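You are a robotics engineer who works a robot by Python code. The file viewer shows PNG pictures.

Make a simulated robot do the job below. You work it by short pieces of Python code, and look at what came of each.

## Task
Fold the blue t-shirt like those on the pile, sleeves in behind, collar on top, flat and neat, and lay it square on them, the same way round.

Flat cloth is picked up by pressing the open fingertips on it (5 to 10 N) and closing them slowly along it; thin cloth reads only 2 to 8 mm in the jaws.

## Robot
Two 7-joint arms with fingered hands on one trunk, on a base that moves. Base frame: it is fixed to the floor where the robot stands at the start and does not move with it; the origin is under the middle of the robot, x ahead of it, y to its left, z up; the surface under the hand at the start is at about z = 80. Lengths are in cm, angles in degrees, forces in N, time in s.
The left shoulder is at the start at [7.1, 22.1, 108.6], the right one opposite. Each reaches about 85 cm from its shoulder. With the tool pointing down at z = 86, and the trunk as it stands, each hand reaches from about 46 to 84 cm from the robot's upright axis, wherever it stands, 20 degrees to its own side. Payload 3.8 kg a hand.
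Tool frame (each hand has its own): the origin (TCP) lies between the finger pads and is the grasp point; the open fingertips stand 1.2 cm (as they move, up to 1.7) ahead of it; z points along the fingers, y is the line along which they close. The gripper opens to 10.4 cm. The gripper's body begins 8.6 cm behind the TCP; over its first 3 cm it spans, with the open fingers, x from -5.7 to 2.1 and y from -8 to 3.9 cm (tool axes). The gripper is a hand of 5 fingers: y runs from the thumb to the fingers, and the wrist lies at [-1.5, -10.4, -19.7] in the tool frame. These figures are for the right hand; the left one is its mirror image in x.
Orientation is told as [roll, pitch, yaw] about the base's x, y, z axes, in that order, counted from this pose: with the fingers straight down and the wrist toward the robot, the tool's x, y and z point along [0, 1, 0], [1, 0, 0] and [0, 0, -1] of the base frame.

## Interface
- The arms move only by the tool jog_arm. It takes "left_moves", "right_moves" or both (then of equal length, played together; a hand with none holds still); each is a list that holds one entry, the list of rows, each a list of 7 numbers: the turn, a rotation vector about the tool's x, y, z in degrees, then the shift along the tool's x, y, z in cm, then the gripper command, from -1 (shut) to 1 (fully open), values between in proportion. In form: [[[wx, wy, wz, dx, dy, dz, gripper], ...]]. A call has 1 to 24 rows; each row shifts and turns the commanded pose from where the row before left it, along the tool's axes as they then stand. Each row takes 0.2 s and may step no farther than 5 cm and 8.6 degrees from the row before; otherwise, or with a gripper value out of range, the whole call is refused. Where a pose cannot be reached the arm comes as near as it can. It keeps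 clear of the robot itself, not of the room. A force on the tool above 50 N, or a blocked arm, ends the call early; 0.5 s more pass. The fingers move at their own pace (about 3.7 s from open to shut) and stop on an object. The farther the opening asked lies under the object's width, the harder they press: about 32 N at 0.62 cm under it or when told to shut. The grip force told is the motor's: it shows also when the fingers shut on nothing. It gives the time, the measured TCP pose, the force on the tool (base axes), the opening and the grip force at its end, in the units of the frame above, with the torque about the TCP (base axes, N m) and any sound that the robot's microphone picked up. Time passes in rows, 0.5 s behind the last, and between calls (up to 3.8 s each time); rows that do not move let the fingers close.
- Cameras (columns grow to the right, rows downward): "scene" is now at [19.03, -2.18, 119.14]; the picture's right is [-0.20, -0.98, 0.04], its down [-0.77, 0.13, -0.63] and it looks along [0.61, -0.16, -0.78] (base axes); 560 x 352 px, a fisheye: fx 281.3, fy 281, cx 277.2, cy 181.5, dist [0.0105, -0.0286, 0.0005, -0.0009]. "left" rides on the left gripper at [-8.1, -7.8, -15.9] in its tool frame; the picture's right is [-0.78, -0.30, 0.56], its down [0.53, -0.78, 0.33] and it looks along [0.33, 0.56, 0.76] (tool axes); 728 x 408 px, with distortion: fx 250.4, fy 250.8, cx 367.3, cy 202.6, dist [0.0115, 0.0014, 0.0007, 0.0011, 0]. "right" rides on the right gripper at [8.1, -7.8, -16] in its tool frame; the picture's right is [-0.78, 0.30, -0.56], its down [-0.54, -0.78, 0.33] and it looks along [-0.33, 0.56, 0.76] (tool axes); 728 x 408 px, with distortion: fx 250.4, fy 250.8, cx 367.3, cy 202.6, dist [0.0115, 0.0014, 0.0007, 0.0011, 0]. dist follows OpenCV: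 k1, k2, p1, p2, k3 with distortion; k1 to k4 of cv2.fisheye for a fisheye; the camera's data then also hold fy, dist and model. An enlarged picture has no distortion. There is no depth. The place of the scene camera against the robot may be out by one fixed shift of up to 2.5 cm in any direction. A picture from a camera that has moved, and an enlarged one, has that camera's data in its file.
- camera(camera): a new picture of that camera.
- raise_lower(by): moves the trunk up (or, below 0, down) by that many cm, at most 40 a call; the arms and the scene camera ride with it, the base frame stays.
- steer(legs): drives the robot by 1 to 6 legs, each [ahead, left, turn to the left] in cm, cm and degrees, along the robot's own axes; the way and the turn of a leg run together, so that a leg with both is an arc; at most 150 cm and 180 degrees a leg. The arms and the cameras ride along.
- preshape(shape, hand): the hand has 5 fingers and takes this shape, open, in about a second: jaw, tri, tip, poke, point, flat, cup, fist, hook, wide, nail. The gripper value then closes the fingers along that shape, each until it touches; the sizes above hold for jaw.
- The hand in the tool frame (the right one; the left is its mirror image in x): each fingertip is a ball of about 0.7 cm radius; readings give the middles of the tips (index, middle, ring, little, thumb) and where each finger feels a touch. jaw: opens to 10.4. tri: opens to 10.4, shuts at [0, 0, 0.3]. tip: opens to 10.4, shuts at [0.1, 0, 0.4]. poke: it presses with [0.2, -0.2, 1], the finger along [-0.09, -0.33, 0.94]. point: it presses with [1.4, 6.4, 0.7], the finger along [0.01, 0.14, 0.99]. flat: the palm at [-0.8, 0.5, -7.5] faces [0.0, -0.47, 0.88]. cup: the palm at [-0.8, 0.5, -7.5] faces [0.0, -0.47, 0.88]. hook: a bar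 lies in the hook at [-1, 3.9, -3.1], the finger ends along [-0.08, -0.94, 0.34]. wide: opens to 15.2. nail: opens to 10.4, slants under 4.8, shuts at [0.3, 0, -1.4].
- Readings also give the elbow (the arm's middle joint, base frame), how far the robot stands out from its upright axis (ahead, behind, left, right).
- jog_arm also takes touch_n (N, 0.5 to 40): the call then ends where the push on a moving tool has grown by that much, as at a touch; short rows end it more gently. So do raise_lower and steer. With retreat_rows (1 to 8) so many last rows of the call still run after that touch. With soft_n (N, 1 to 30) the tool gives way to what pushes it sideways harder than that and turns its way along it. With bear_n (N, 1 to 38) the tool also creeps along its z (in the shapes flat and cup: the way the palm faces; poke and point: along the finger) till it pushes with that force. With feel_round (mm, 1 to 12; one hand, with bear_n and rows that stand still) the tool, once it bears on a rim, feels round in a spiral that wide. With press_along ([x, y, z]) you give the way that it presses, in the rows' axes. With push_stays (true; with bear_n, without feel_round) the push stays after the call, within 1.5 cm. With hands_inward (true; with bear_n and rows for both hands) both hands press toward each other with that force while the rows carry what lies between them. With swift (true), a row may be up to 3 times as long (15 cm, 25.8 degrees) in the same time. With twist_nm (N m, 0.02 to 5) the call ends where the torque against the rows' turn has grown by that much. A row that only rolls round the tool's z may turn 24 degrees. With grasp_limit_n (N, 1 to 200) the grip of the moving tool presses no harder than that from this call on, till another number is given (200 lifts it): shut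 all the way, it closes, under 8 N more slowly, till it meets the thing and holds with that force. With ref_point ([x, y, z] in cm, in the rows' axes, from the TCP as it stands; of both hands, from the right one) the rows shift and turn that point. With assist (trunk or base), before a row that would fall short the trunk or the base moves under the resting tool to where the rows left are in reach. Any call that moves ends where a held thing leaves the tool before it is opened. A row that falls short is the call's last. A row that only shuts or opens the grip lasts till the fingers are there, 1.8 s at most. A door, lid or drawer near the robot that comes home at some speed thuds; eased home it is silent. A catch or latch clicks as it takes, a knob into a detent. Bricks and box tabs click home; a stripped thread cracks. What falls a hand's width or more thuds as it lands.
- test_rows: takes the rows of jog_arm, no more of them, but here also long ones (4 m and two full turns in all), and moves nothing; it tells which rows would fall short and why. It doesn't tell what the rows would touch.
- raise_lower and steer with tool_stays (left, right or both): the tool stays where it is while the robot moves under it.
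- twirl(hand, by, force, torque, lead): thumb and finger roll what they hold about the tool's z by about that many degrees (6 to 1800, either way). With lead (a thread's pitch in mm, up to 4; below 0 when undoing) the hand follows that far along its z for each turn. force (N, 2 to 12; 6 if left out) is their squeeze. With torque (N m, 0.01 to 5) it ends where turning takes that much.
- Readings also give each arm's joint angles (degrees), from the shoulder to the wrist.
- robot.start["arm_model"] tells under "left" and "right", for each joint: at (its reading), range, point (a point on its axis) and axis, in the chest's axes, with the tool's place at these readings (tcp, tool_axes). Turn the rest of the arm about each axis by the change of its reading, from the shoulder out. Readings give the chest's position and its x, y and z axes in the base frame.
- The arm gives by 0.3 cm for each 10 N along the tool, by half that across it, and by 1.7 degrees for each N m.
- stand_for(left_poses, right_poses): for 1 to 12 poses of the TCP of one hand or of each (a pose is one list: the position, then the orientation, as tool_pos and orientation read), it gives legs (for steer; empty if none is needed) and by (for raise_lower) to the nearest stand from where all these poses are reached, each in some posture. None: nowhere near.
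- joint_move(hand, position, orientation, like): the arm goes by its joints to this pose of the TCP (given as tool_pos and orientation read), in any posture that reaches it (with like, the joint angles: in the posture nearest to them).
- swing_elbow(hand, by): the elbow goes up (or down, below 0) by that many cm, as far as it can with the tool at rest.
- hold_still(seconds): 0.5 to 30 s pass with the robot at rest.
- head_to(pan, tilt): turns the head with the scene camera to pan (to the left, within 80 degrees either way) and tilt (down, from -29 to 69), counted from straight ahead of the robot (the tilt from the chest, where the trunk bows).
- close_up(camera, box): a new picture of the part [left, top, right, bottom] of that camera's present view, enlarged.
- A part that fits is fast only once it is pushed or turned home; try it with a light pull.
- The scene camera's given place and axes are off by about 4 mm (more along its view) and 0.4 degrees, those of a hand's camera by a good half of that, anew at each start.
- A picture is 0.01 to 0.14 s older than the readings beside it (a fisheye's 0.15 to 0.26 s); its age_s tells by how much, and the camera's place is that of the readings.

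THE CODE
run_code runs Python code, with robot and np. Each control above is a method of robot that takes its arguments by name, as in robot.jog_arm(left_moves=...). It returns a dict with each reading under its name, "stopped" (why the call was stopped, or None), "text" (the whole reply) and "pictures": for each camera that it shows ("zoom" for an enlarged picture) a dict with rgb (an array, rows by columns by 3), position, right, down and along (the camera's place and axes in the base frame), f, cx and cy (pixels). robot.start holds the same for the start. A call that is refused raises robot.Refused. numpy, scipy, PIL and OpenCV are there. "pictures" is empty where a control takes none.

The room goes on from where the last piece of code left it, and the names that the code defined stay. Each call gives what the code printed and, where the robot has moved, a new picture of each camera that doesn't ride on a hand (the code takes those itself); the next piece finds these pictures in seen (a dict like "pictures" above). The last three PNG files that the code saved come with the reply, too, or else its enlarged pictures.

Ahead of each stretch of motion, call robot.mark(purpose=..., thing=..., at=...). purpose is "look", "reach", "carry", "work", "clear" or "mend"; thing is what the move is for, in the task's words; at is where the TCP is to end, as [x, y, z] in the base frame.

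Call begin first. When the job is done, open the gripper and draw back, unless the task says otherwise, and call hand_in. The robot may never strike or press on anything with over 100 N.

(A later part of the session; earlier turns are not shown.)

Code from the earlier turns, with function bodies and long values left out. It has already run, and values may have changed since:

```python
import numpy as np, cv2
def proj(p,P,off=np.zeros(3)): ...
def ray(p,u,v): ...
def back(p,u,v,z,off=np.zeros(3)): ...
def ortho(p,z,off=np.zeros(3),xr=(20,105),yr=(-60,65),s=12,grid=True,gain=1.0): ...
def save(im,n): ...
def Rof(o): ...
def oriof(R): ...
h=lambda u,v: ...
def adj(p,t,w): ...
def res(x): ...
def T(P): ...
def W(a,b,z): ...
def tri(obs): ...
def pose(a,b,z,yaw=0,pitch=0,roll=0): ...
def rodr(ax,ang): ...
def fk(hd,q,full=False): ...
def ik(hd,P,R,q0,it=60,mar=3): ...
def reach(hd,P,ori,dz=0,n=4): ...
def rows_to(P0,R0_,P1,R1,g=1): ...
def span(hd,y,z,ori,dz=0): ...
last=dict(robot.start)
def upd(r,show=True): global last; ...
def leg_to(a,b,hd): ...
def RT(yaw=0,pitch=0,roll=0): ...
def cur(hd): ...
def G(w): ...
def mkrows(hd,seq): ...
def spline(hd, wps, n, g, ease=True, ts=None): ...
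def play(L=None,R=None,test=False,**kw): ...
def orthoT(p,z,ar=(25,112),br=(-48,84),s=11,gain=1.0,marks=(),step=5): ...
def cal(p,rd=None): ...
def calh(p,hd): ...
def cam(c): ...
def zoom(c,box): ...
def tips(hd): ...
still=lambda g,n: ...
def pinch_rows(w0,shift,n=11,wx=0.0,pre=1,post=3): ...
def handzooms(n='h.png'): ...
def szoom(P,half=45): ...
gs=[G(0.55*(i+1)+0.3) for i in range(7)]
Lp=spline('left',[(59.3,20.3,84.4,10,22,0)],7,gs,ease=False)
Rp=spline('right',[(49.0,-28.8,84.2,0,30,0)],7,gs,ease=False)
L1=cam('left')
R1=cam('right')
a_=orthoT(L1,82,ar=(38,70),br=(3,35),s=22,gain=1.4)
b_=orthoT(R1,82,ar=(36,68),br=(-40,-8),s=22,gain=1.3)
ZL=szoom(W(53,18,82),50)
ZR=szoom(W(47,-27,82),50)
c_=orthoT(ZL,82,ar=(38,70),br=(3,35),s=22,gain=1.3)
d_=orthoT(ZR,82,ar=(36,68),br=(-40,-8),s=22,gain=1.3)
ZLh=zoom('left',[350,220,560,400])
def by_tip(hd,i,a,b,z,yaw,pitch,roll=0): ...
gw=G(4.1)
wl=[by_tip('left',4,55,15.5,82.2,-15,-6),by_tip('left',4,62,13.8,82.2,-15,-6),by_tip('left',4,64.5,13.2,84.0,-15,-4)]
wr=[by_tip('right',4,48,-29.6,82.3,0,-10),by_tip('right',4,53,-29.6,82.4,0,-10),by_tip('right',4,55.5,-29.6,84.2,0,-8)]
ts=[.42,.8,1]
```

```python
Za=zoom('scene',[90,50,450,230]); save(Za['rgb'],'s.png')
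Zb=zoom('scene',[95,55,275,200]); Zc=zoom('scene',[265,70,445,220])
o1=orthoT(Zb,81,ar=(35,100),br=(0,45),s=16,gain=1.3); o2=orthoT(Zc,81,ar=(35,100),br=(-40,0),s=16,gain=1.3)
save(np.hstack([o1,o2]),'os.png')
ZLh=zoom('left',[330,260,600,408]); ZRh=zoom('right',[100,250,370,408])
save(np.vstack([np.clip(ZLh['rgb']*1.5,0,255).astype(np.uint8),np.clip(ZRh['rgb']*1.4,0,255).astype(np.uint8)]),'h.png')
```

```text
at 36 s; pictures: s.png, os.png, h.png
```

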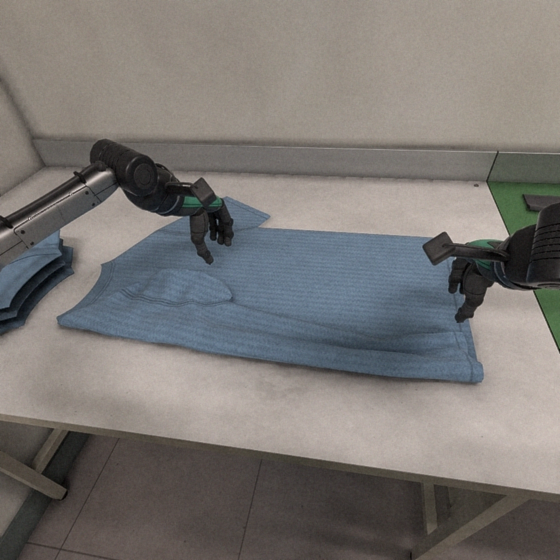

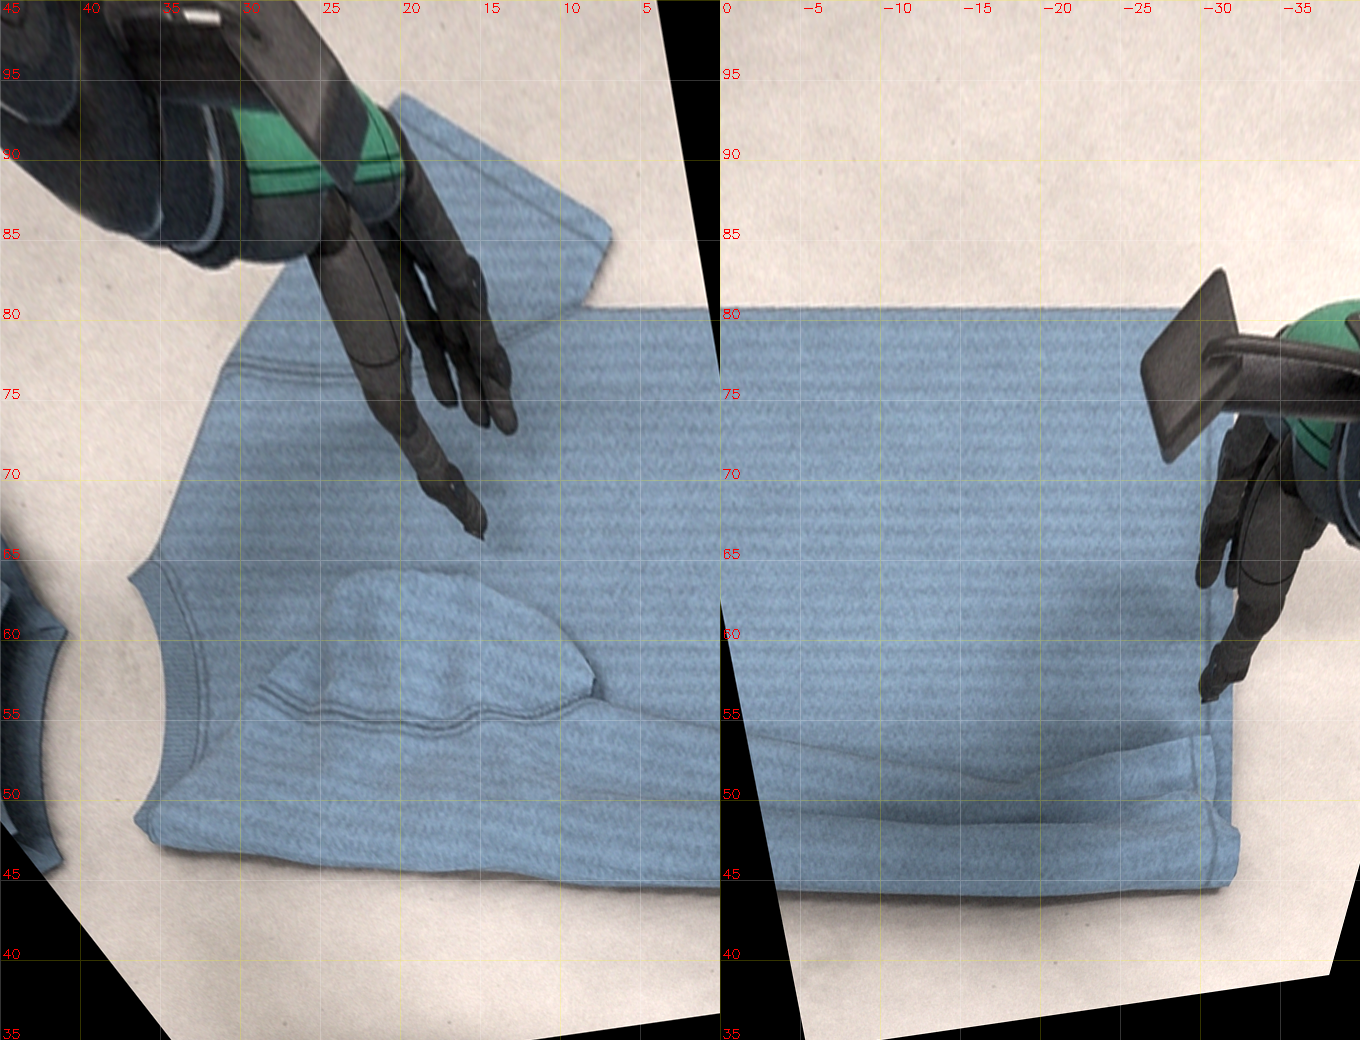

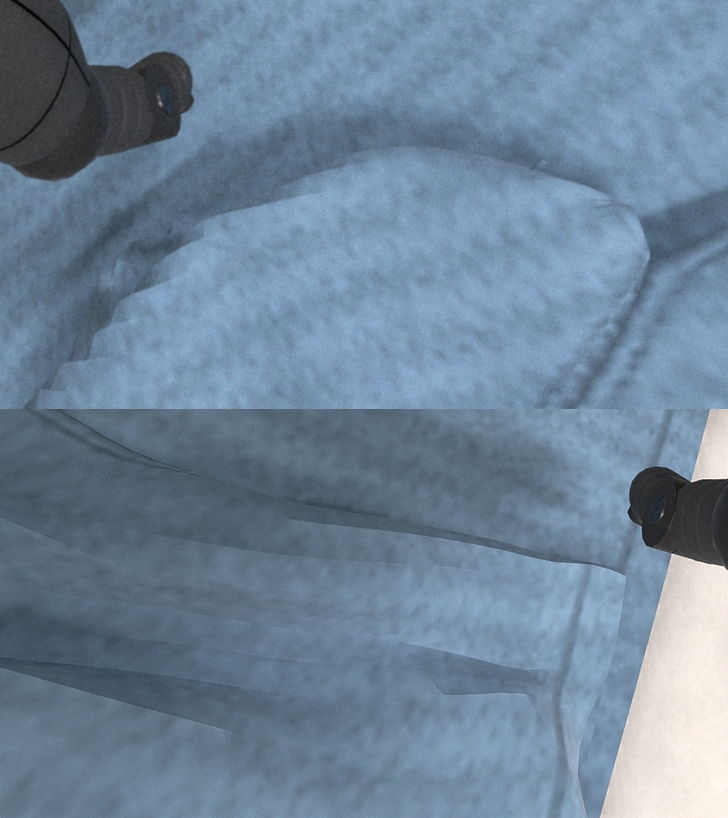

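```python
def enh(im,g=1.0):
    f=im.astype(float); m=np.percentile(f.mean(2),50); return np.clip((f-m)*2.0*g+125,0,255).astype(np.uint8)
Z_1=szoom(W(49,-22,81),42); Z_2=szoom(W(50,-5,81),42); Z_3=szoom(W(55,18,81),38); Z_4=szoom(W(50,30,81),32)
save(np.vstack([np.hstack([enh(Z_2['rgb']),enh(Z_1['rgb'])]),np.hstack([enh(Z_4['rgb']),enh(Z_3['rgb'])])]),'s.png')
L1=cam('left');R1=cam('right')
a_=orthoT(L1,81.5,ar=(40,72),br=(-8,28),s=20); b_=orthoT(R1,81.5,ar=(40,72),br=(-36,0),s=20)
save(np.hstack([enh(a_),enh(b_)]),'o.png')
print(T(L1['position']),T(R1['position']),T(Z_1['position']))
```

```text
[ 56.68   6.92 100.25] [ 48.21 -21.57  99.35] [ 14.45 -12.07 120.69]
at 36 s; pictures: s.png, o.png
```

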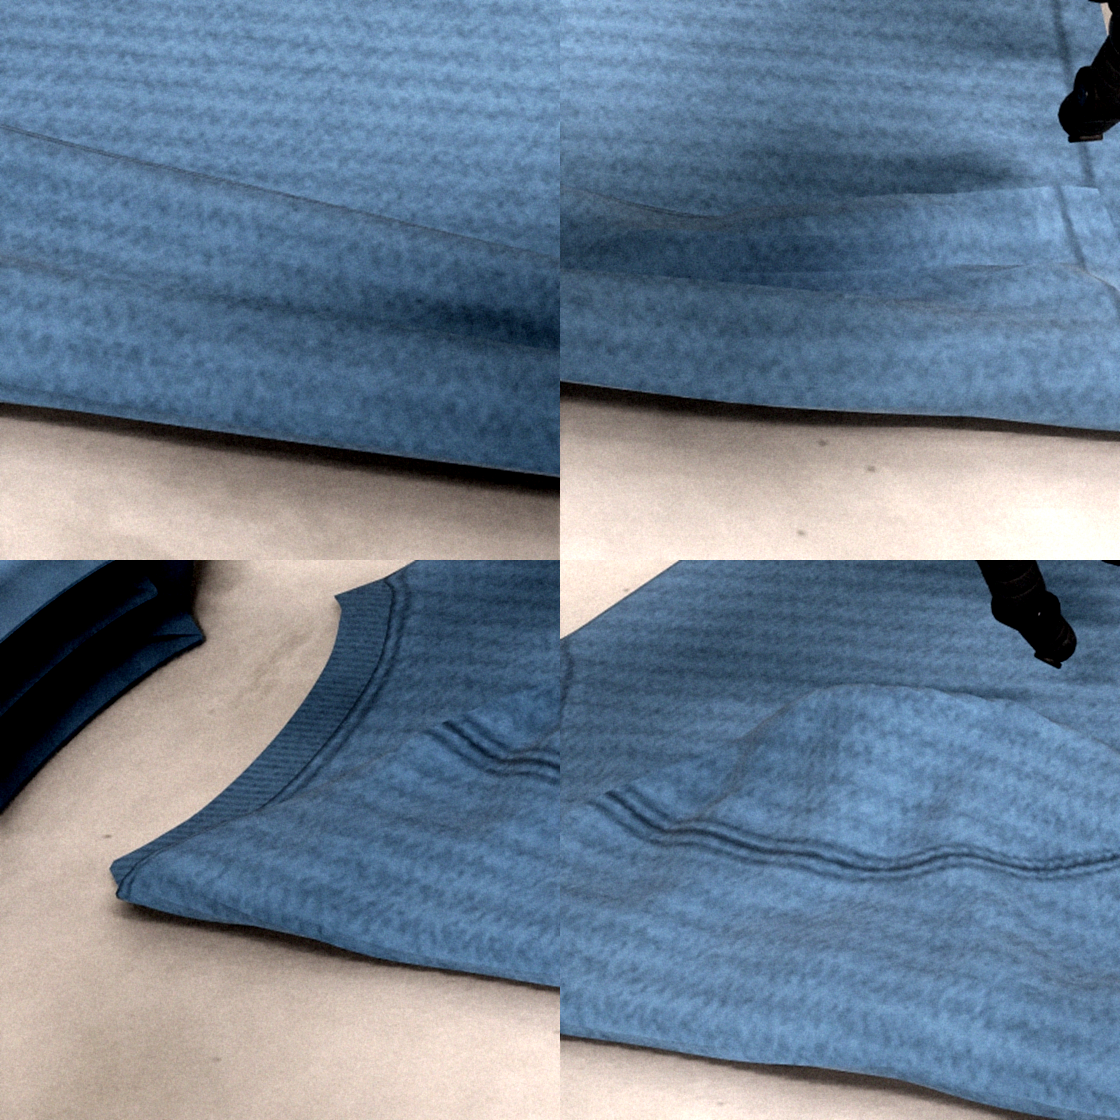

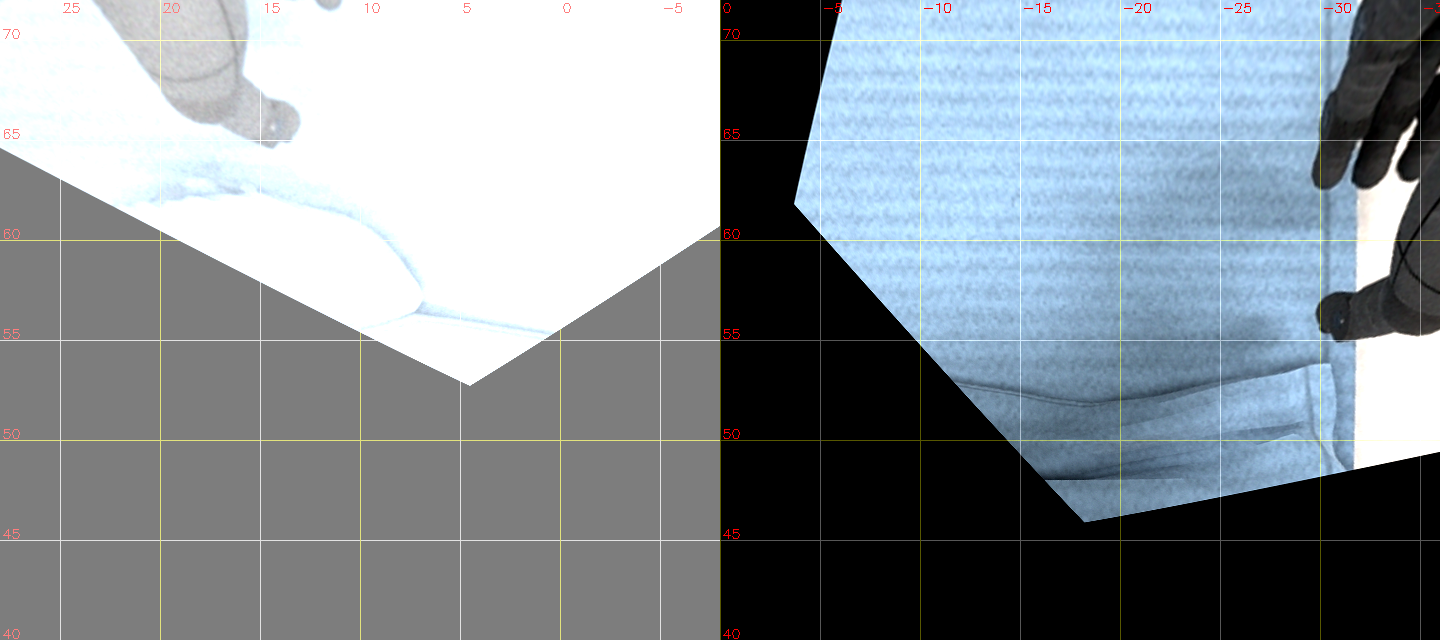

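```python
robot.mark(purpose='mend',thing='near fold of the blue t-shirt, drawn back to its line',at=list(W(47.5,24.5,82.1)))
wl=[(59,19,86,-5,-1,0),(54.2,22.5,84.6,0,-1,0),(54,22.5,82.1,0,-1,0)]
wr=[(51,-24,86.5,0,0,0),(44.6,-20,85.6,0,3,0),(44.3,-20,83.4,0,3,0)]
ts=[.4,.76,1]
play(spline('left',wl,10,gw,ts=ts),spline('right',wr,10,gw,ts=ts))
wl=[(50.8,23.5,82.1,2,-1,0),(47.8,24.4,82.1,5,-1,0)]
wr=[(43.2,-20,82.6,0,3,0),(42.2,-20,82.2,0,3,0)]
ts=[.5,1]
play(spline('left',wl,9,gw,ts=ts),spline('right',wr,9,gw,ts=ts))
def look(z=81,ar=(35,100),name='os.png'):
    Zb=szoom(W(58,22,81),85); Zc=szoom(W(58,-18,81),95)
    o1=orthoT(Zb,z,ar=ar,br=(0,45),s=16,gain=1.3); o2=orthoT(Zc,z,ar=ar,br=(-40,0),s=16,gain=1.3)
    save(np.hstack([o1,o2]),name); save(np.hstack([Zb['rgb'],Zc['rgb']]),'s.png')
look()
save(np.vstack([np.clip(cam('left')['rgb']*1.4,0,255).astype(np.uint8),cam('right')['rgb']]),'o.png')
```

```text
t 38.4 stopped: None
  left [53.96 22.46 82.17] [ 0.   -0.9  -0.03] F [0.1 0.2 0.5] w 4.06 g 0.0 elb [ 12.86  36.74 104.  ]
  right [ 44.31 -20.05  83.35] [-0.3   3.    0.17] F [ 0.1 -0.1  0.3] w 4.16 g 0.0 elb [ 26.57 -49.8  118.2 ]
  base [ -3.84 -12.51] -0.73 chest [ -0.51 -12.69 109.33]
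t 40.7 stopped: None
  left [47.75 24.43 82.1 ] [ 0.   -1.4   4.87] F [-0.3  0.2  0.2] w 4.06 g 0.1 elb [  7.28  38.48 107.39]
  right [ 42.19 -20.05  82.23] [-0.3   2.9   0.17] F [ 0.1 -0.2  0.2] w 4.16 g 0.1 elb [ 26.58 -49.9  117.9 ]
  base [ -3.84 -12.51] -0.73 chest [ -0.52 -12.68 109.33]
at 41 s; pictures: scene, os.png, s.png, o.png
```

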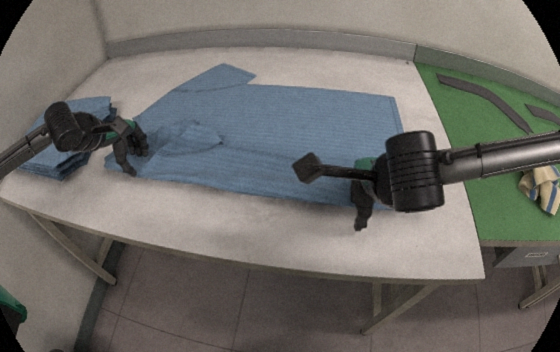

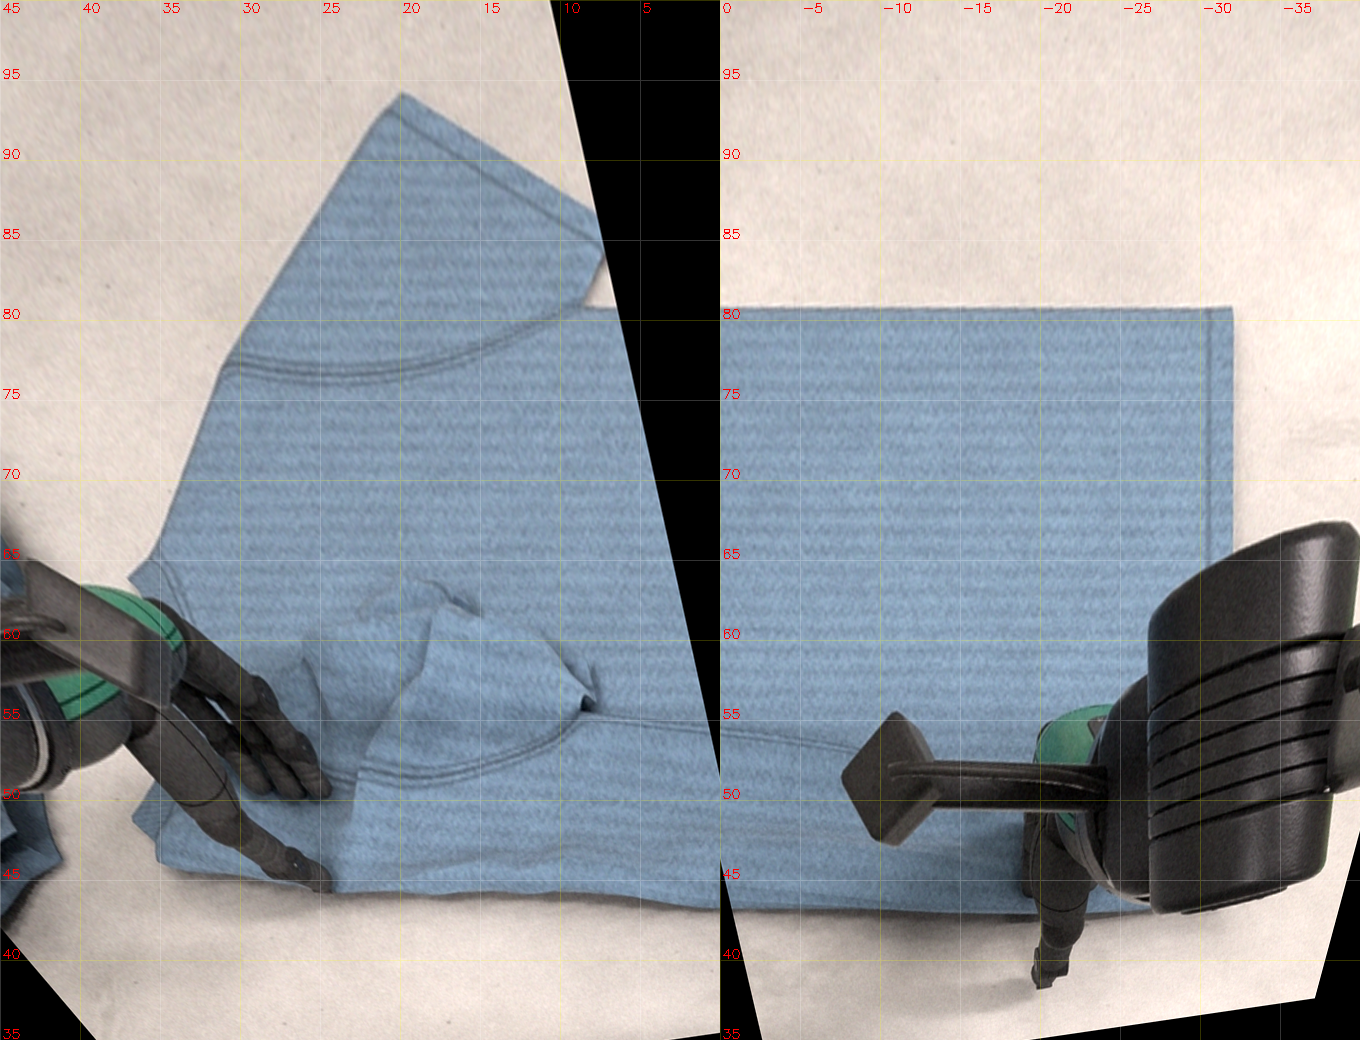

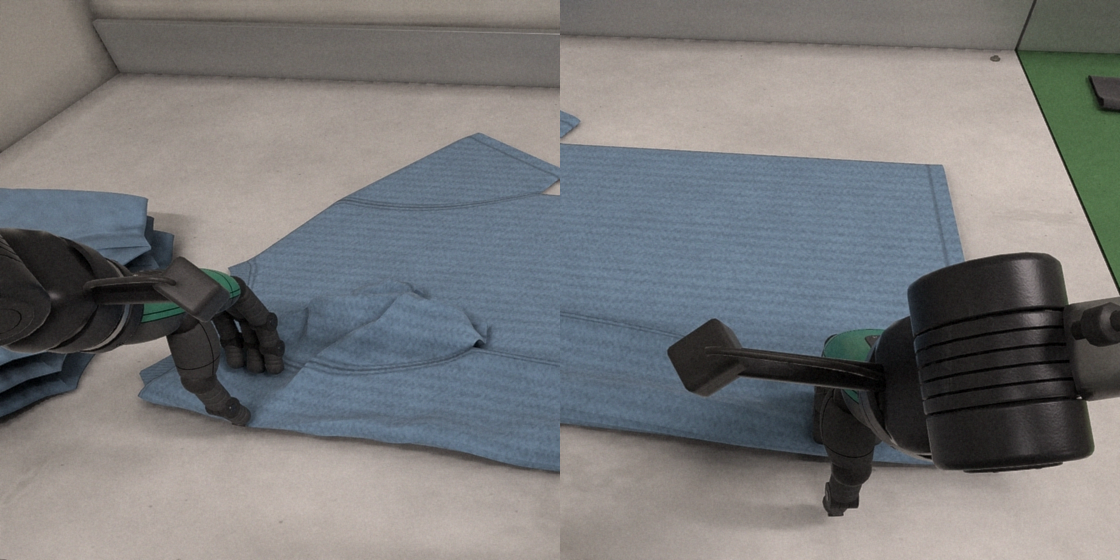

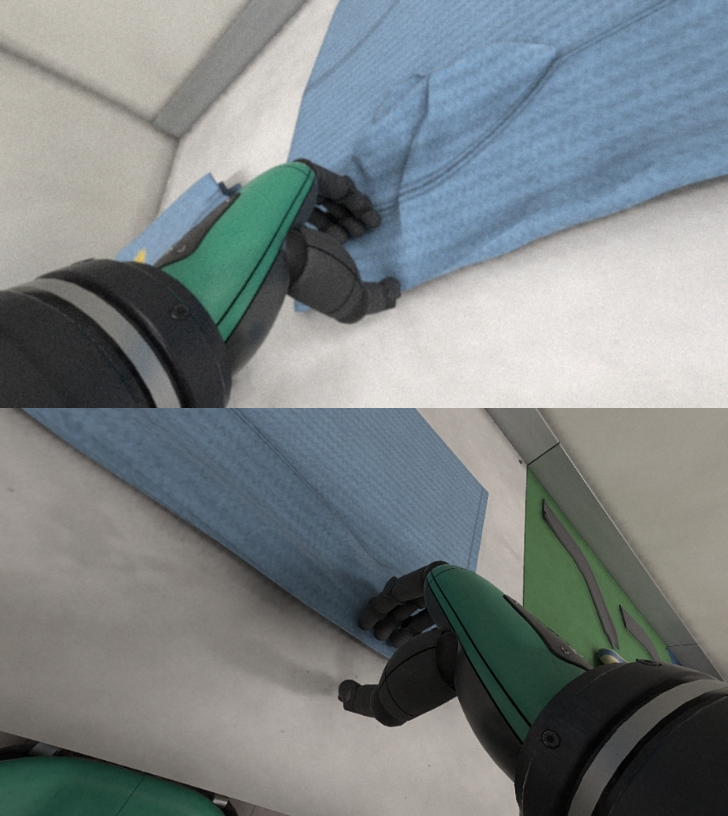

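```python
wl=[(46.5,24.7,81.9,5,1,0),(43.6,25.3,81.9,6,2,0)]
wr=[(42.2,-20,84,0,3,0),(45,-21,88,0,0,0)]
ts=[.35,1]
play(spline('left',wl,7,gw,ts=ts),spline('right',wr,7,gw,ts=ts))
look()
save(np.vstack([np.clip(zoom('left',[270,10,600,330])['rgb']*1.4,0,255).astype(np.uint8),cam('right')['rgb']]),'o.png')
```

```text
t 42.5 stopped: None
  left [43.63 25.31 81.86] [0.2  2.   6.17] F [ 0.4 -0.3  0.8] w 4.09 g 0.0 elb [  4.46  38.72 109.5 ]
  right [ 45.03 -21.04  88.  ] [ 0.3   0.2  -0.33] F [-0.1  0.3  0.3] w 4.16 g 0.1 elb [ 24.52 -51.65 119.7 ]
  base [ -3.84 -12.51] -0.73 chest [ -0.5 -12.7 109.3]
at 43 s; pictures: scene, os.png, s.png, o.png
```

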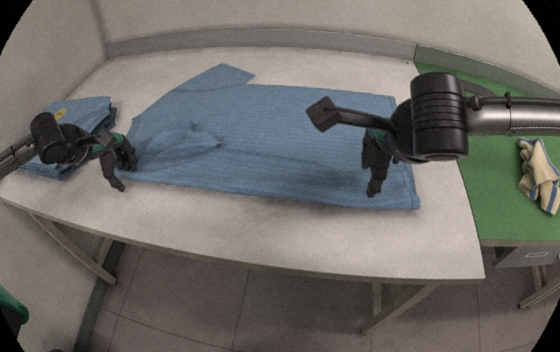

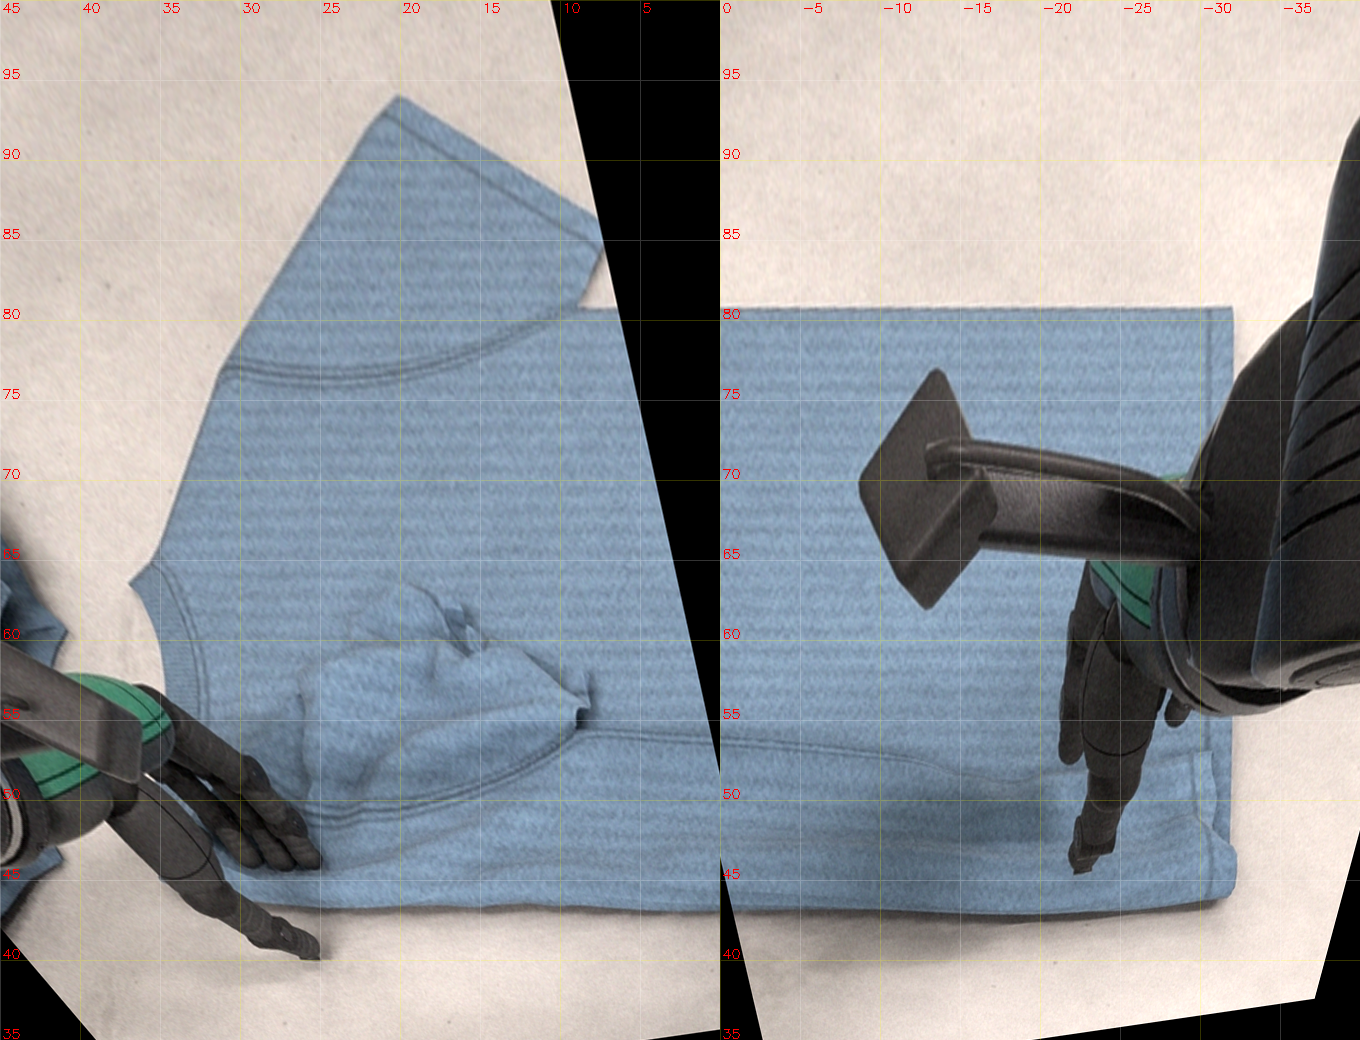

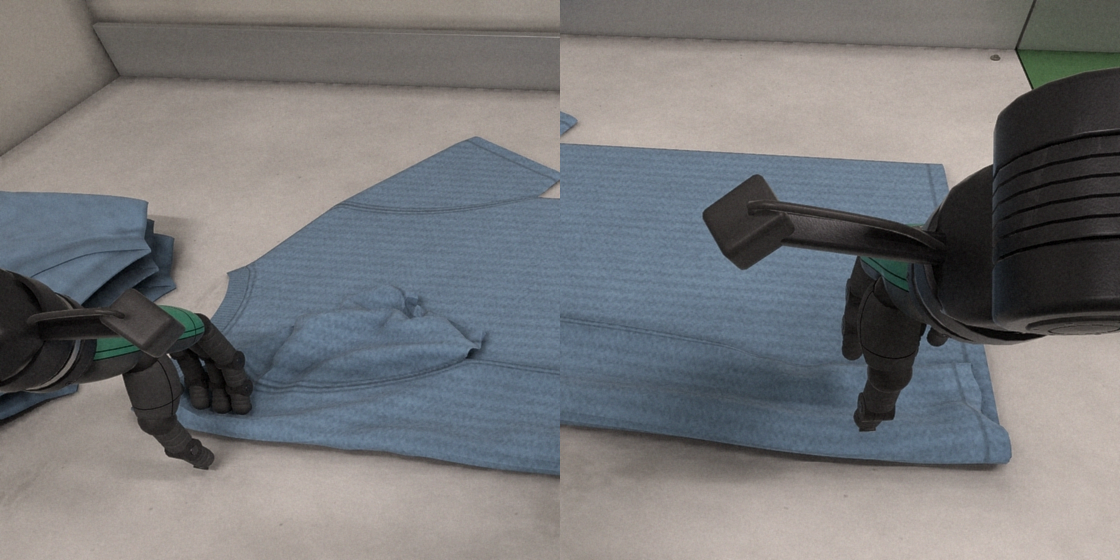

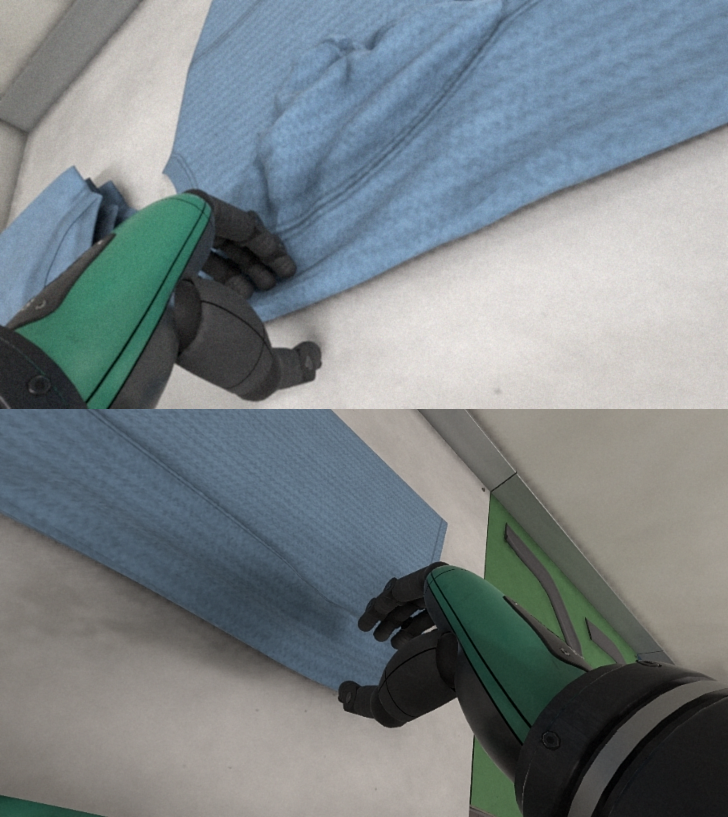

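```python
robot.mark(purpose='mend',thing='near sleeve cuff of the blue t-shirt',at=list(W(55,22,89)))
play(spline('left',[(43.8,25.3,84.5,5,2,0),(49,24.5,88.5,-5,4,0),(55,23,89,-15,8,0)],8,gw),None)
Zh=zoom('left',[350,130,640,400]); save(np.clip(Zh['rgb']*1.5,0,255).astype(np.uint8),'h.png')
Zs=szoom(W(55,18,82),42); save(np.clip(Zs['rgb']*1.3,0,255).astype(np.uint8),'s.png')
save(np.hstack([orthoT(Zh,82,ar=(40,70),br=(2,38),s=20,gain=1.5),orthoT(Zs,82,ar=(40,70),br=(2,38),s=20,gain=1.3)]),'o.png')
print(T(Zh['position']))
```

```text
t 44.5 stopped: None
  left [55.02 22.96 89.  ] [ -0.5    8.4  -14.83] F [ 0.   0.  -0.3] w 4.06 g 0.0 elb [ 17.01  35.05 104.31]
  right [ 44.99 -21.01  87.98] [ 0.2   0.2  -0.23] F [ 0.2 -0.2  0.1] w 4.16 g 0.0 elb [ 24.61 -51.5  119.79]
  base [ -3.84 -12.51] -0.73 chest [ -0.52 -12.69 109.37]
[ 48.06  16.62 106.25]
at 45 s; pictures: scene, h.png, s.png, o.png
```

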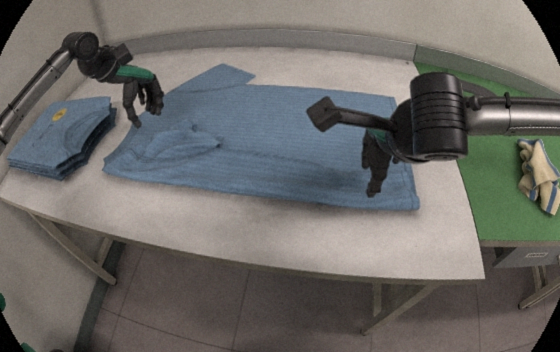

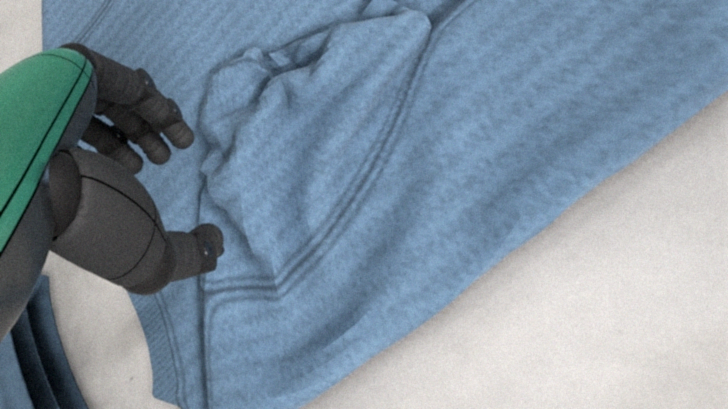

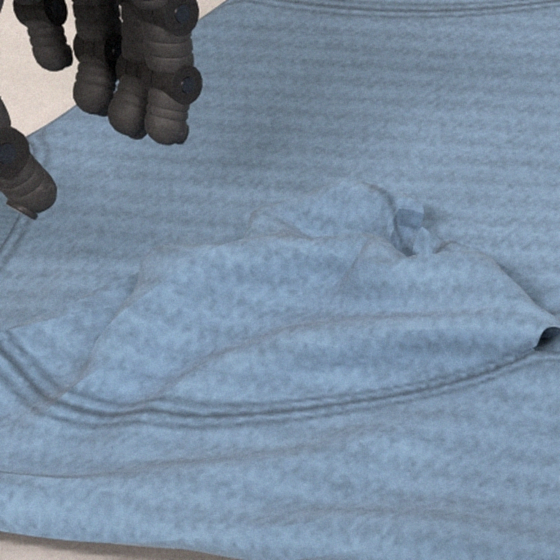

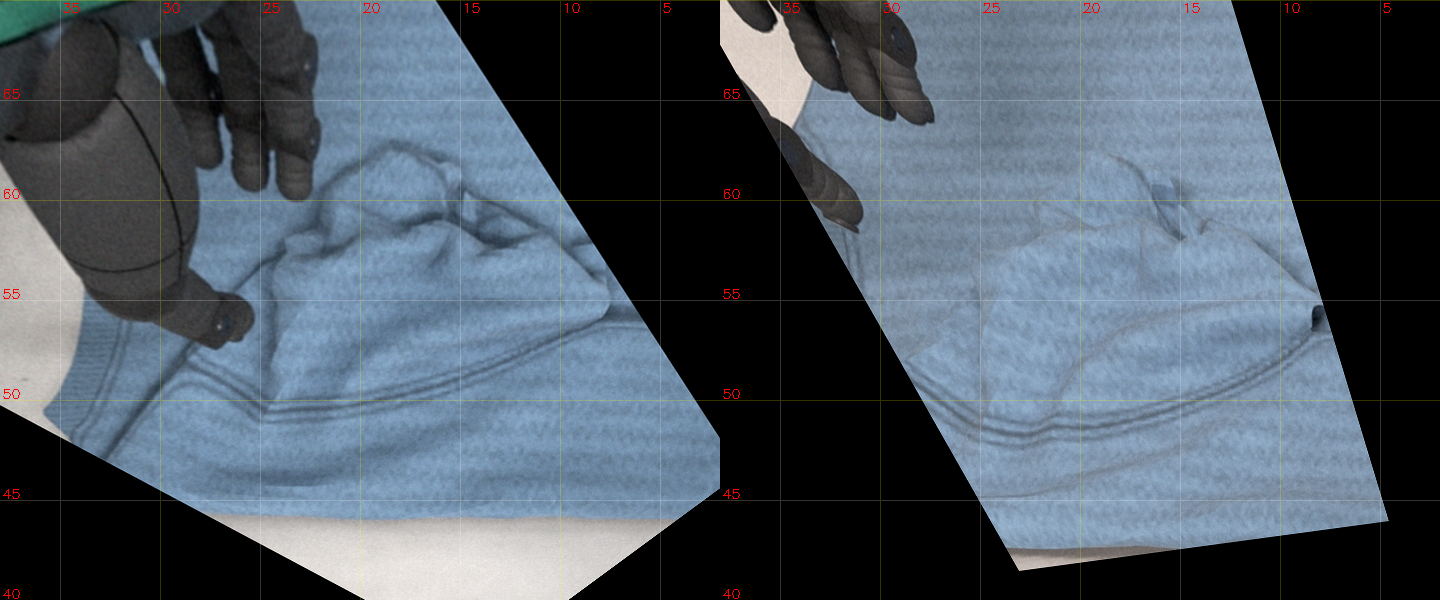

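```python
gw2=G(4.6)
for yw in (-100,65):
    Lp=spline('left',[(56,18,86.5,yw*0.85,0,0),(55.8,17,82.1,yw,0,0)],17,gw2)
    r=play(Lp,None,test=True)
print(last['left_joint angles'])
```

```text
every row is in reach
left fingertips at the last pose, as now bent (base frame): [[56.5, -3.3, 81.7], [58.1, -4.1, 81.7], [59.4, -5.0, 82.1], [60.7, -5.8, 83.3], [59.7, 1.4, 81.8]]
every row is in reach
left fingertips at the last pose, as now bent (base frame): [[60.7, 0.5, 81.7], [59.4, 1.6, 81.7], [58.4, 2.8, 82.1], [57.3, 4.0, 83.3], [56.4, -3.3, 81.7]]
[77.9, 66.4, -56.2, 90.4, 77.9, -72.6, 6.0]
at 45 s; pictures: scene
```

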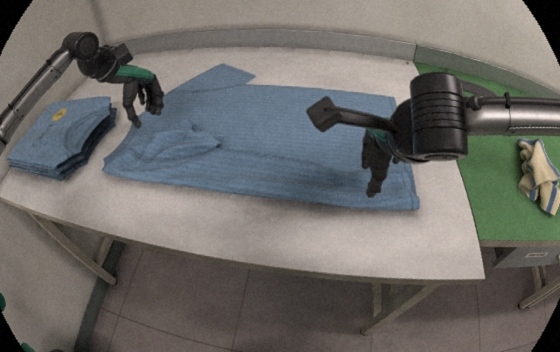

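```python
robot.mark(purpose='mend',thing='near sleeve cuff of the blue t-shirt',at=list(W(55.5,17,82)))
Lp=spline('left',[(55.6,17.6,86.3,-90,0,0),(55.5,17,81.95,-100,0,0)],17,gw2)
play(Lp,None)
r=upd(robot.jog_arm(left_moves=[pinch_rows(4.6,0,n=10,post=2)[1:]]))
save(np.clip(zoom('left',[270,170,520,360])['rgb']*1.5,0,255).astype(np.uint8),'h0.png')
play(spline('left',[(54.6,17.2,86.5,-100,0,0)],6,-1),None)
save(np.clip(zoom('left',[270,150,560,380])['rgb']*1.5,0,255).astype(np.uint8),'h.png')
Zs=szoom(W(55,18,84),55); save(np.clip(Zs['rgb']*1.3,0,255).astype(np.uint8),'s.png')
```

```text
Traceback (most recent call last):
  File "code29", line 4, in <module>
    play(Lp,None)
    ~~~~^^^^^^^^^
  File "code11", line 47, in play
    return upd(robot.jog_arm(**a,**kw))
               ~~~~~~~~~~~~~^^^^^^^^^^
Refused: row 8 steps farther than a row can; nothing moved
at 45 s; pictures: scene
```

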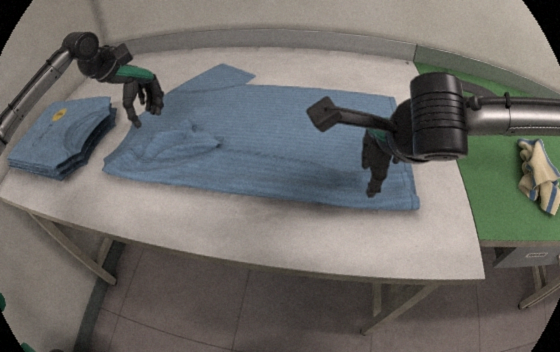

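```python
Lp=spline('left',[(55.6,17.6,86.3,-90,0,0),(55.5,17,81.95,-100,0,0)],20,gw2)
play(Lp,None)
r=upd(robot.jog_arm(left_moves=[pinch_rows(4.6,0,n=10,post=2)[1:]]))
save(np.clip(zoom('left',[270,170,520,360])['rgb']*1.5,0,255).astype(np.uint8),'h0.png')
play(spline('left',[(54.6,17.2,86.5,-100,0,0)],6,-1),None)
save(np.clip(zoom('left',[270,150,560,380])['rgb']*1.5,0,255).astype(np.uint8),'h.png')
Zs=szoom(W(55,18,84),55); save(np.clip(Zs['rgb']*1.3,0,255).astype(np.uint8),'s.png')
```

```text
t 48.8 stopped: None
  left [55.55 17.14 81.92] [  0.     0.6  -99.93] F [ 0.  -0.1  1.2] w 4.42 g 0.2 elb [ 25.83  26.8  100.89]
  right [ 44.99 -21.03  87.98] [ 0.3   0.2  -0.33] F [0.2 0.1 0.4] w 4.16 g 0.0 elb [ 24.52 -51.63 119.79]
  base [ -3.84 -12.51] -0.73 chest [ -0.5  -12.7  109.34]
t 52.0 stopped: None
  left [55.55 17.14 81.94] [  0.     0.6  -99.93] F [-0.3 -0.2  0.5] w 0.53 g 32.0 elb [ 25.83  26.8  100.89]
  right [ 44.98 -21.02  87.98] [ 0.3   0.2  -0.33] F [ 0.  -0.1  0.2] w 4.16 g 0.0 elb [ 24.62 -51.62 119.8 ]
  base [ -3.84 -12.51] -0.73 chest [ -0.52 -12.69 109.34]
t 53.6 stopped: None
  left [54.53 17.22 86.47] [  0.2    0.1  -99.93] F [-0.1 -0.2  0.3] w 0.49 g 32.3 elb [ 25.08  28.12 102.  ]
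  right [ 44.98 -21.02  87.98] [ 0.3   0.2  -0.33] F [0.1 0.  0.3] w 4.16 g 0.0 elb [ 24.6 -51.6 119.7]
  base [ -3.84 -12.51] -0.73 chest [ -0.52 -12.69 109.34]
at 54 s; pictures: scene, h0.png, h.png, s.png
```

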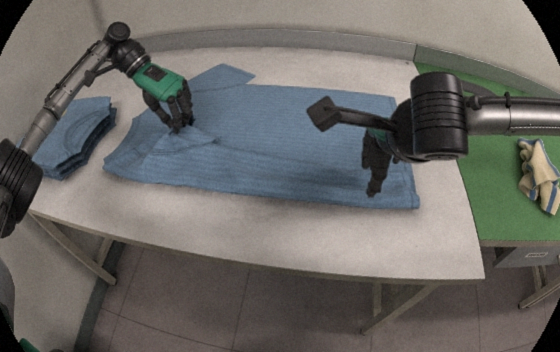

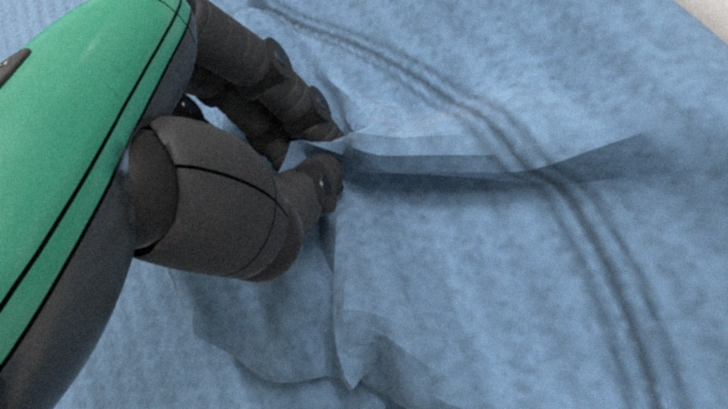

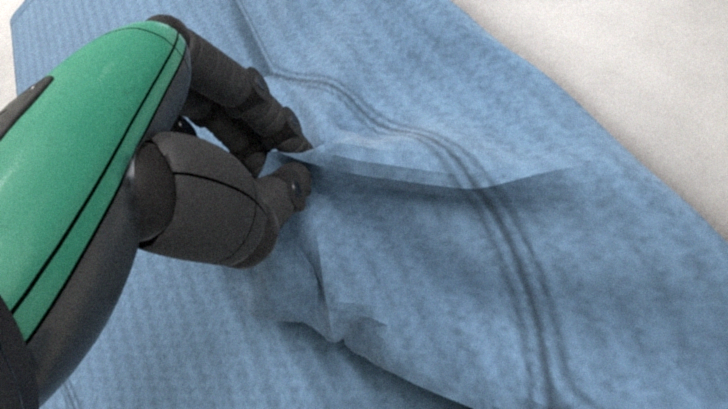

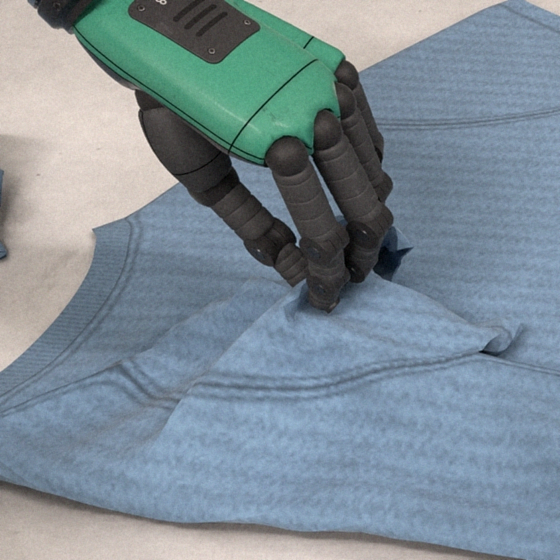

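```python
Zs=szoom(W(58,17,84),24); save(np.clip(Zs['rgb']*1.6,0,255).astype(np.uint8),'s.png')
R1=cam('right'); print(proj(R1,W(58,16,84)))
save(np.vstack([np.clip(cam('left')['rgb']*1.5,0,255).astype(np.uint8),R1['rgb']]),'o.png')
print(tips('left'))
```

```text
[ -71.06 -205.54]
[[53.86 16.22 86.04]
 [55.56 16.3  86.15]
 [57.25 16.31 86.42]
 [58.69 15.9  87.7 ]
 [54.42 17.17 86.57]]
at 54 s; pictures: s.png, o.png
```

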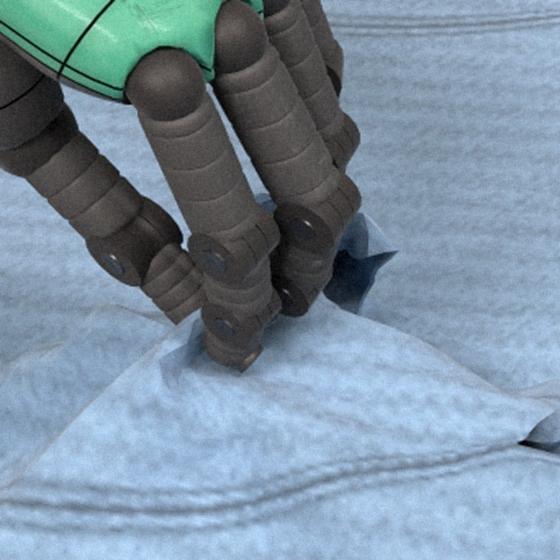

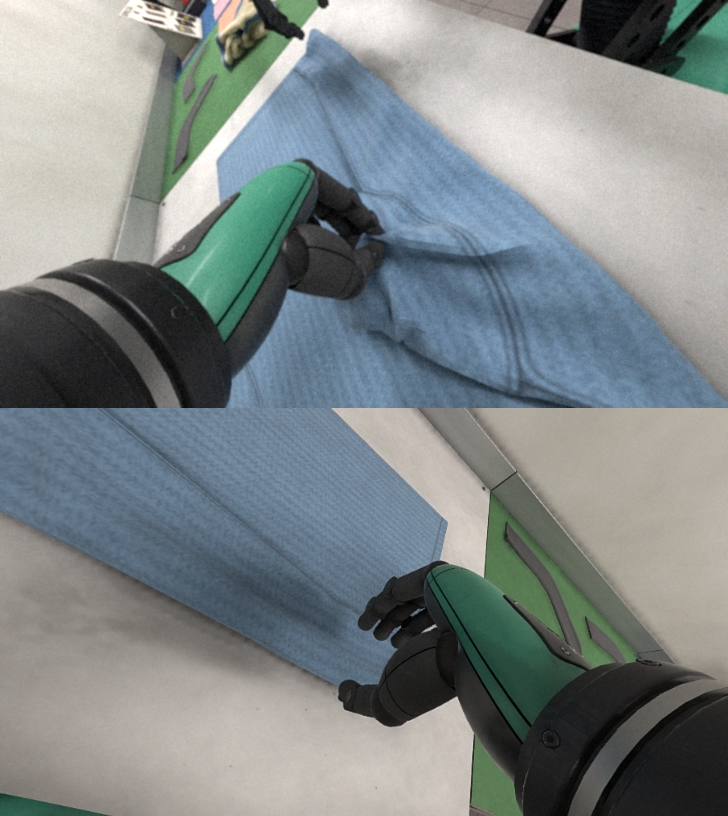

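```python
play(spline('left',[(53.4,17.3,88.6,-100,-12,0),(55.3,17.2,85.2,-100,-10,0),(55.7,17.1,82.4,-100,0,0)],12,-1),None)
robot.mark(purpose='clear',thing='near sleeve of the blue t-shirt',at=list(W(60,21,92)))
r=upd(robot.jog_arm(left_moves=[[[0,0,0,0,0,0.03,G(0.5+0.5*(i+1))] for i in range(9)]]),False)
play(spline('left',[(55.8,17.3,86,-97,0,0),(58,22,92,-45,0,0)],14,G(5)),None)
Zh=zoom('left',[350,130,640,400]); save(np.clip(Zh['rgb']*1.5,0,255).astype(np.uint8),'h.png')
Zs=szoom(W(55,18,82),50); save(np.clip(Zs['rgb']*1.3,0,255).astype(np.uint8),'s.png')
save(np.hstack([orthoT(Zh,81.5,ar=(40,70),br=(2,38),s=20,gain=1.5),orthoT(Zs,81.5,ar=(40,70),br=(2,38),s=20,gain=1.3)]),'o.png')
```

```text
t 56.3 stopped: None
  left [55.77 16.99 82.39] [   0.     -0.4  -100.43] F [0.  0.  0.3] w 0.46 g 31.6 elb [ 26.13  26.48 101.1 ]
  right [ 44.98 -21.02  87.98] [ 0.3   0.2  -0.33] F [0.1 0.1 0.1] w 4.16 g 0.1 elb [ 24.54 -51.63 119.7 ]
  base [ -3.84 -12.51] -0.73 chest [ -0.5  -12.7  109.31]
t 63.9 stopped: None
  left [58.07 22.04 91.96] [ -0.1    0.4  -45.03] F [-0.4  0.   0.1] w 4.88 g 0.1 elb [ 19.91  33.28 104.2 ]
  right [ 44.98 -21.01  87.99] [ 0.3   0.2  -0.33] F [0.2 0.1 0. ] w 4.16 g 0.0 elb [ 24.51 -51.64 119.79]
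  base [ -3.84 -12.51] -0.73 chest [ -0.53 -12.69 109.35]
at 64 s; pictures: scene, h.png, s.png, o.png
```

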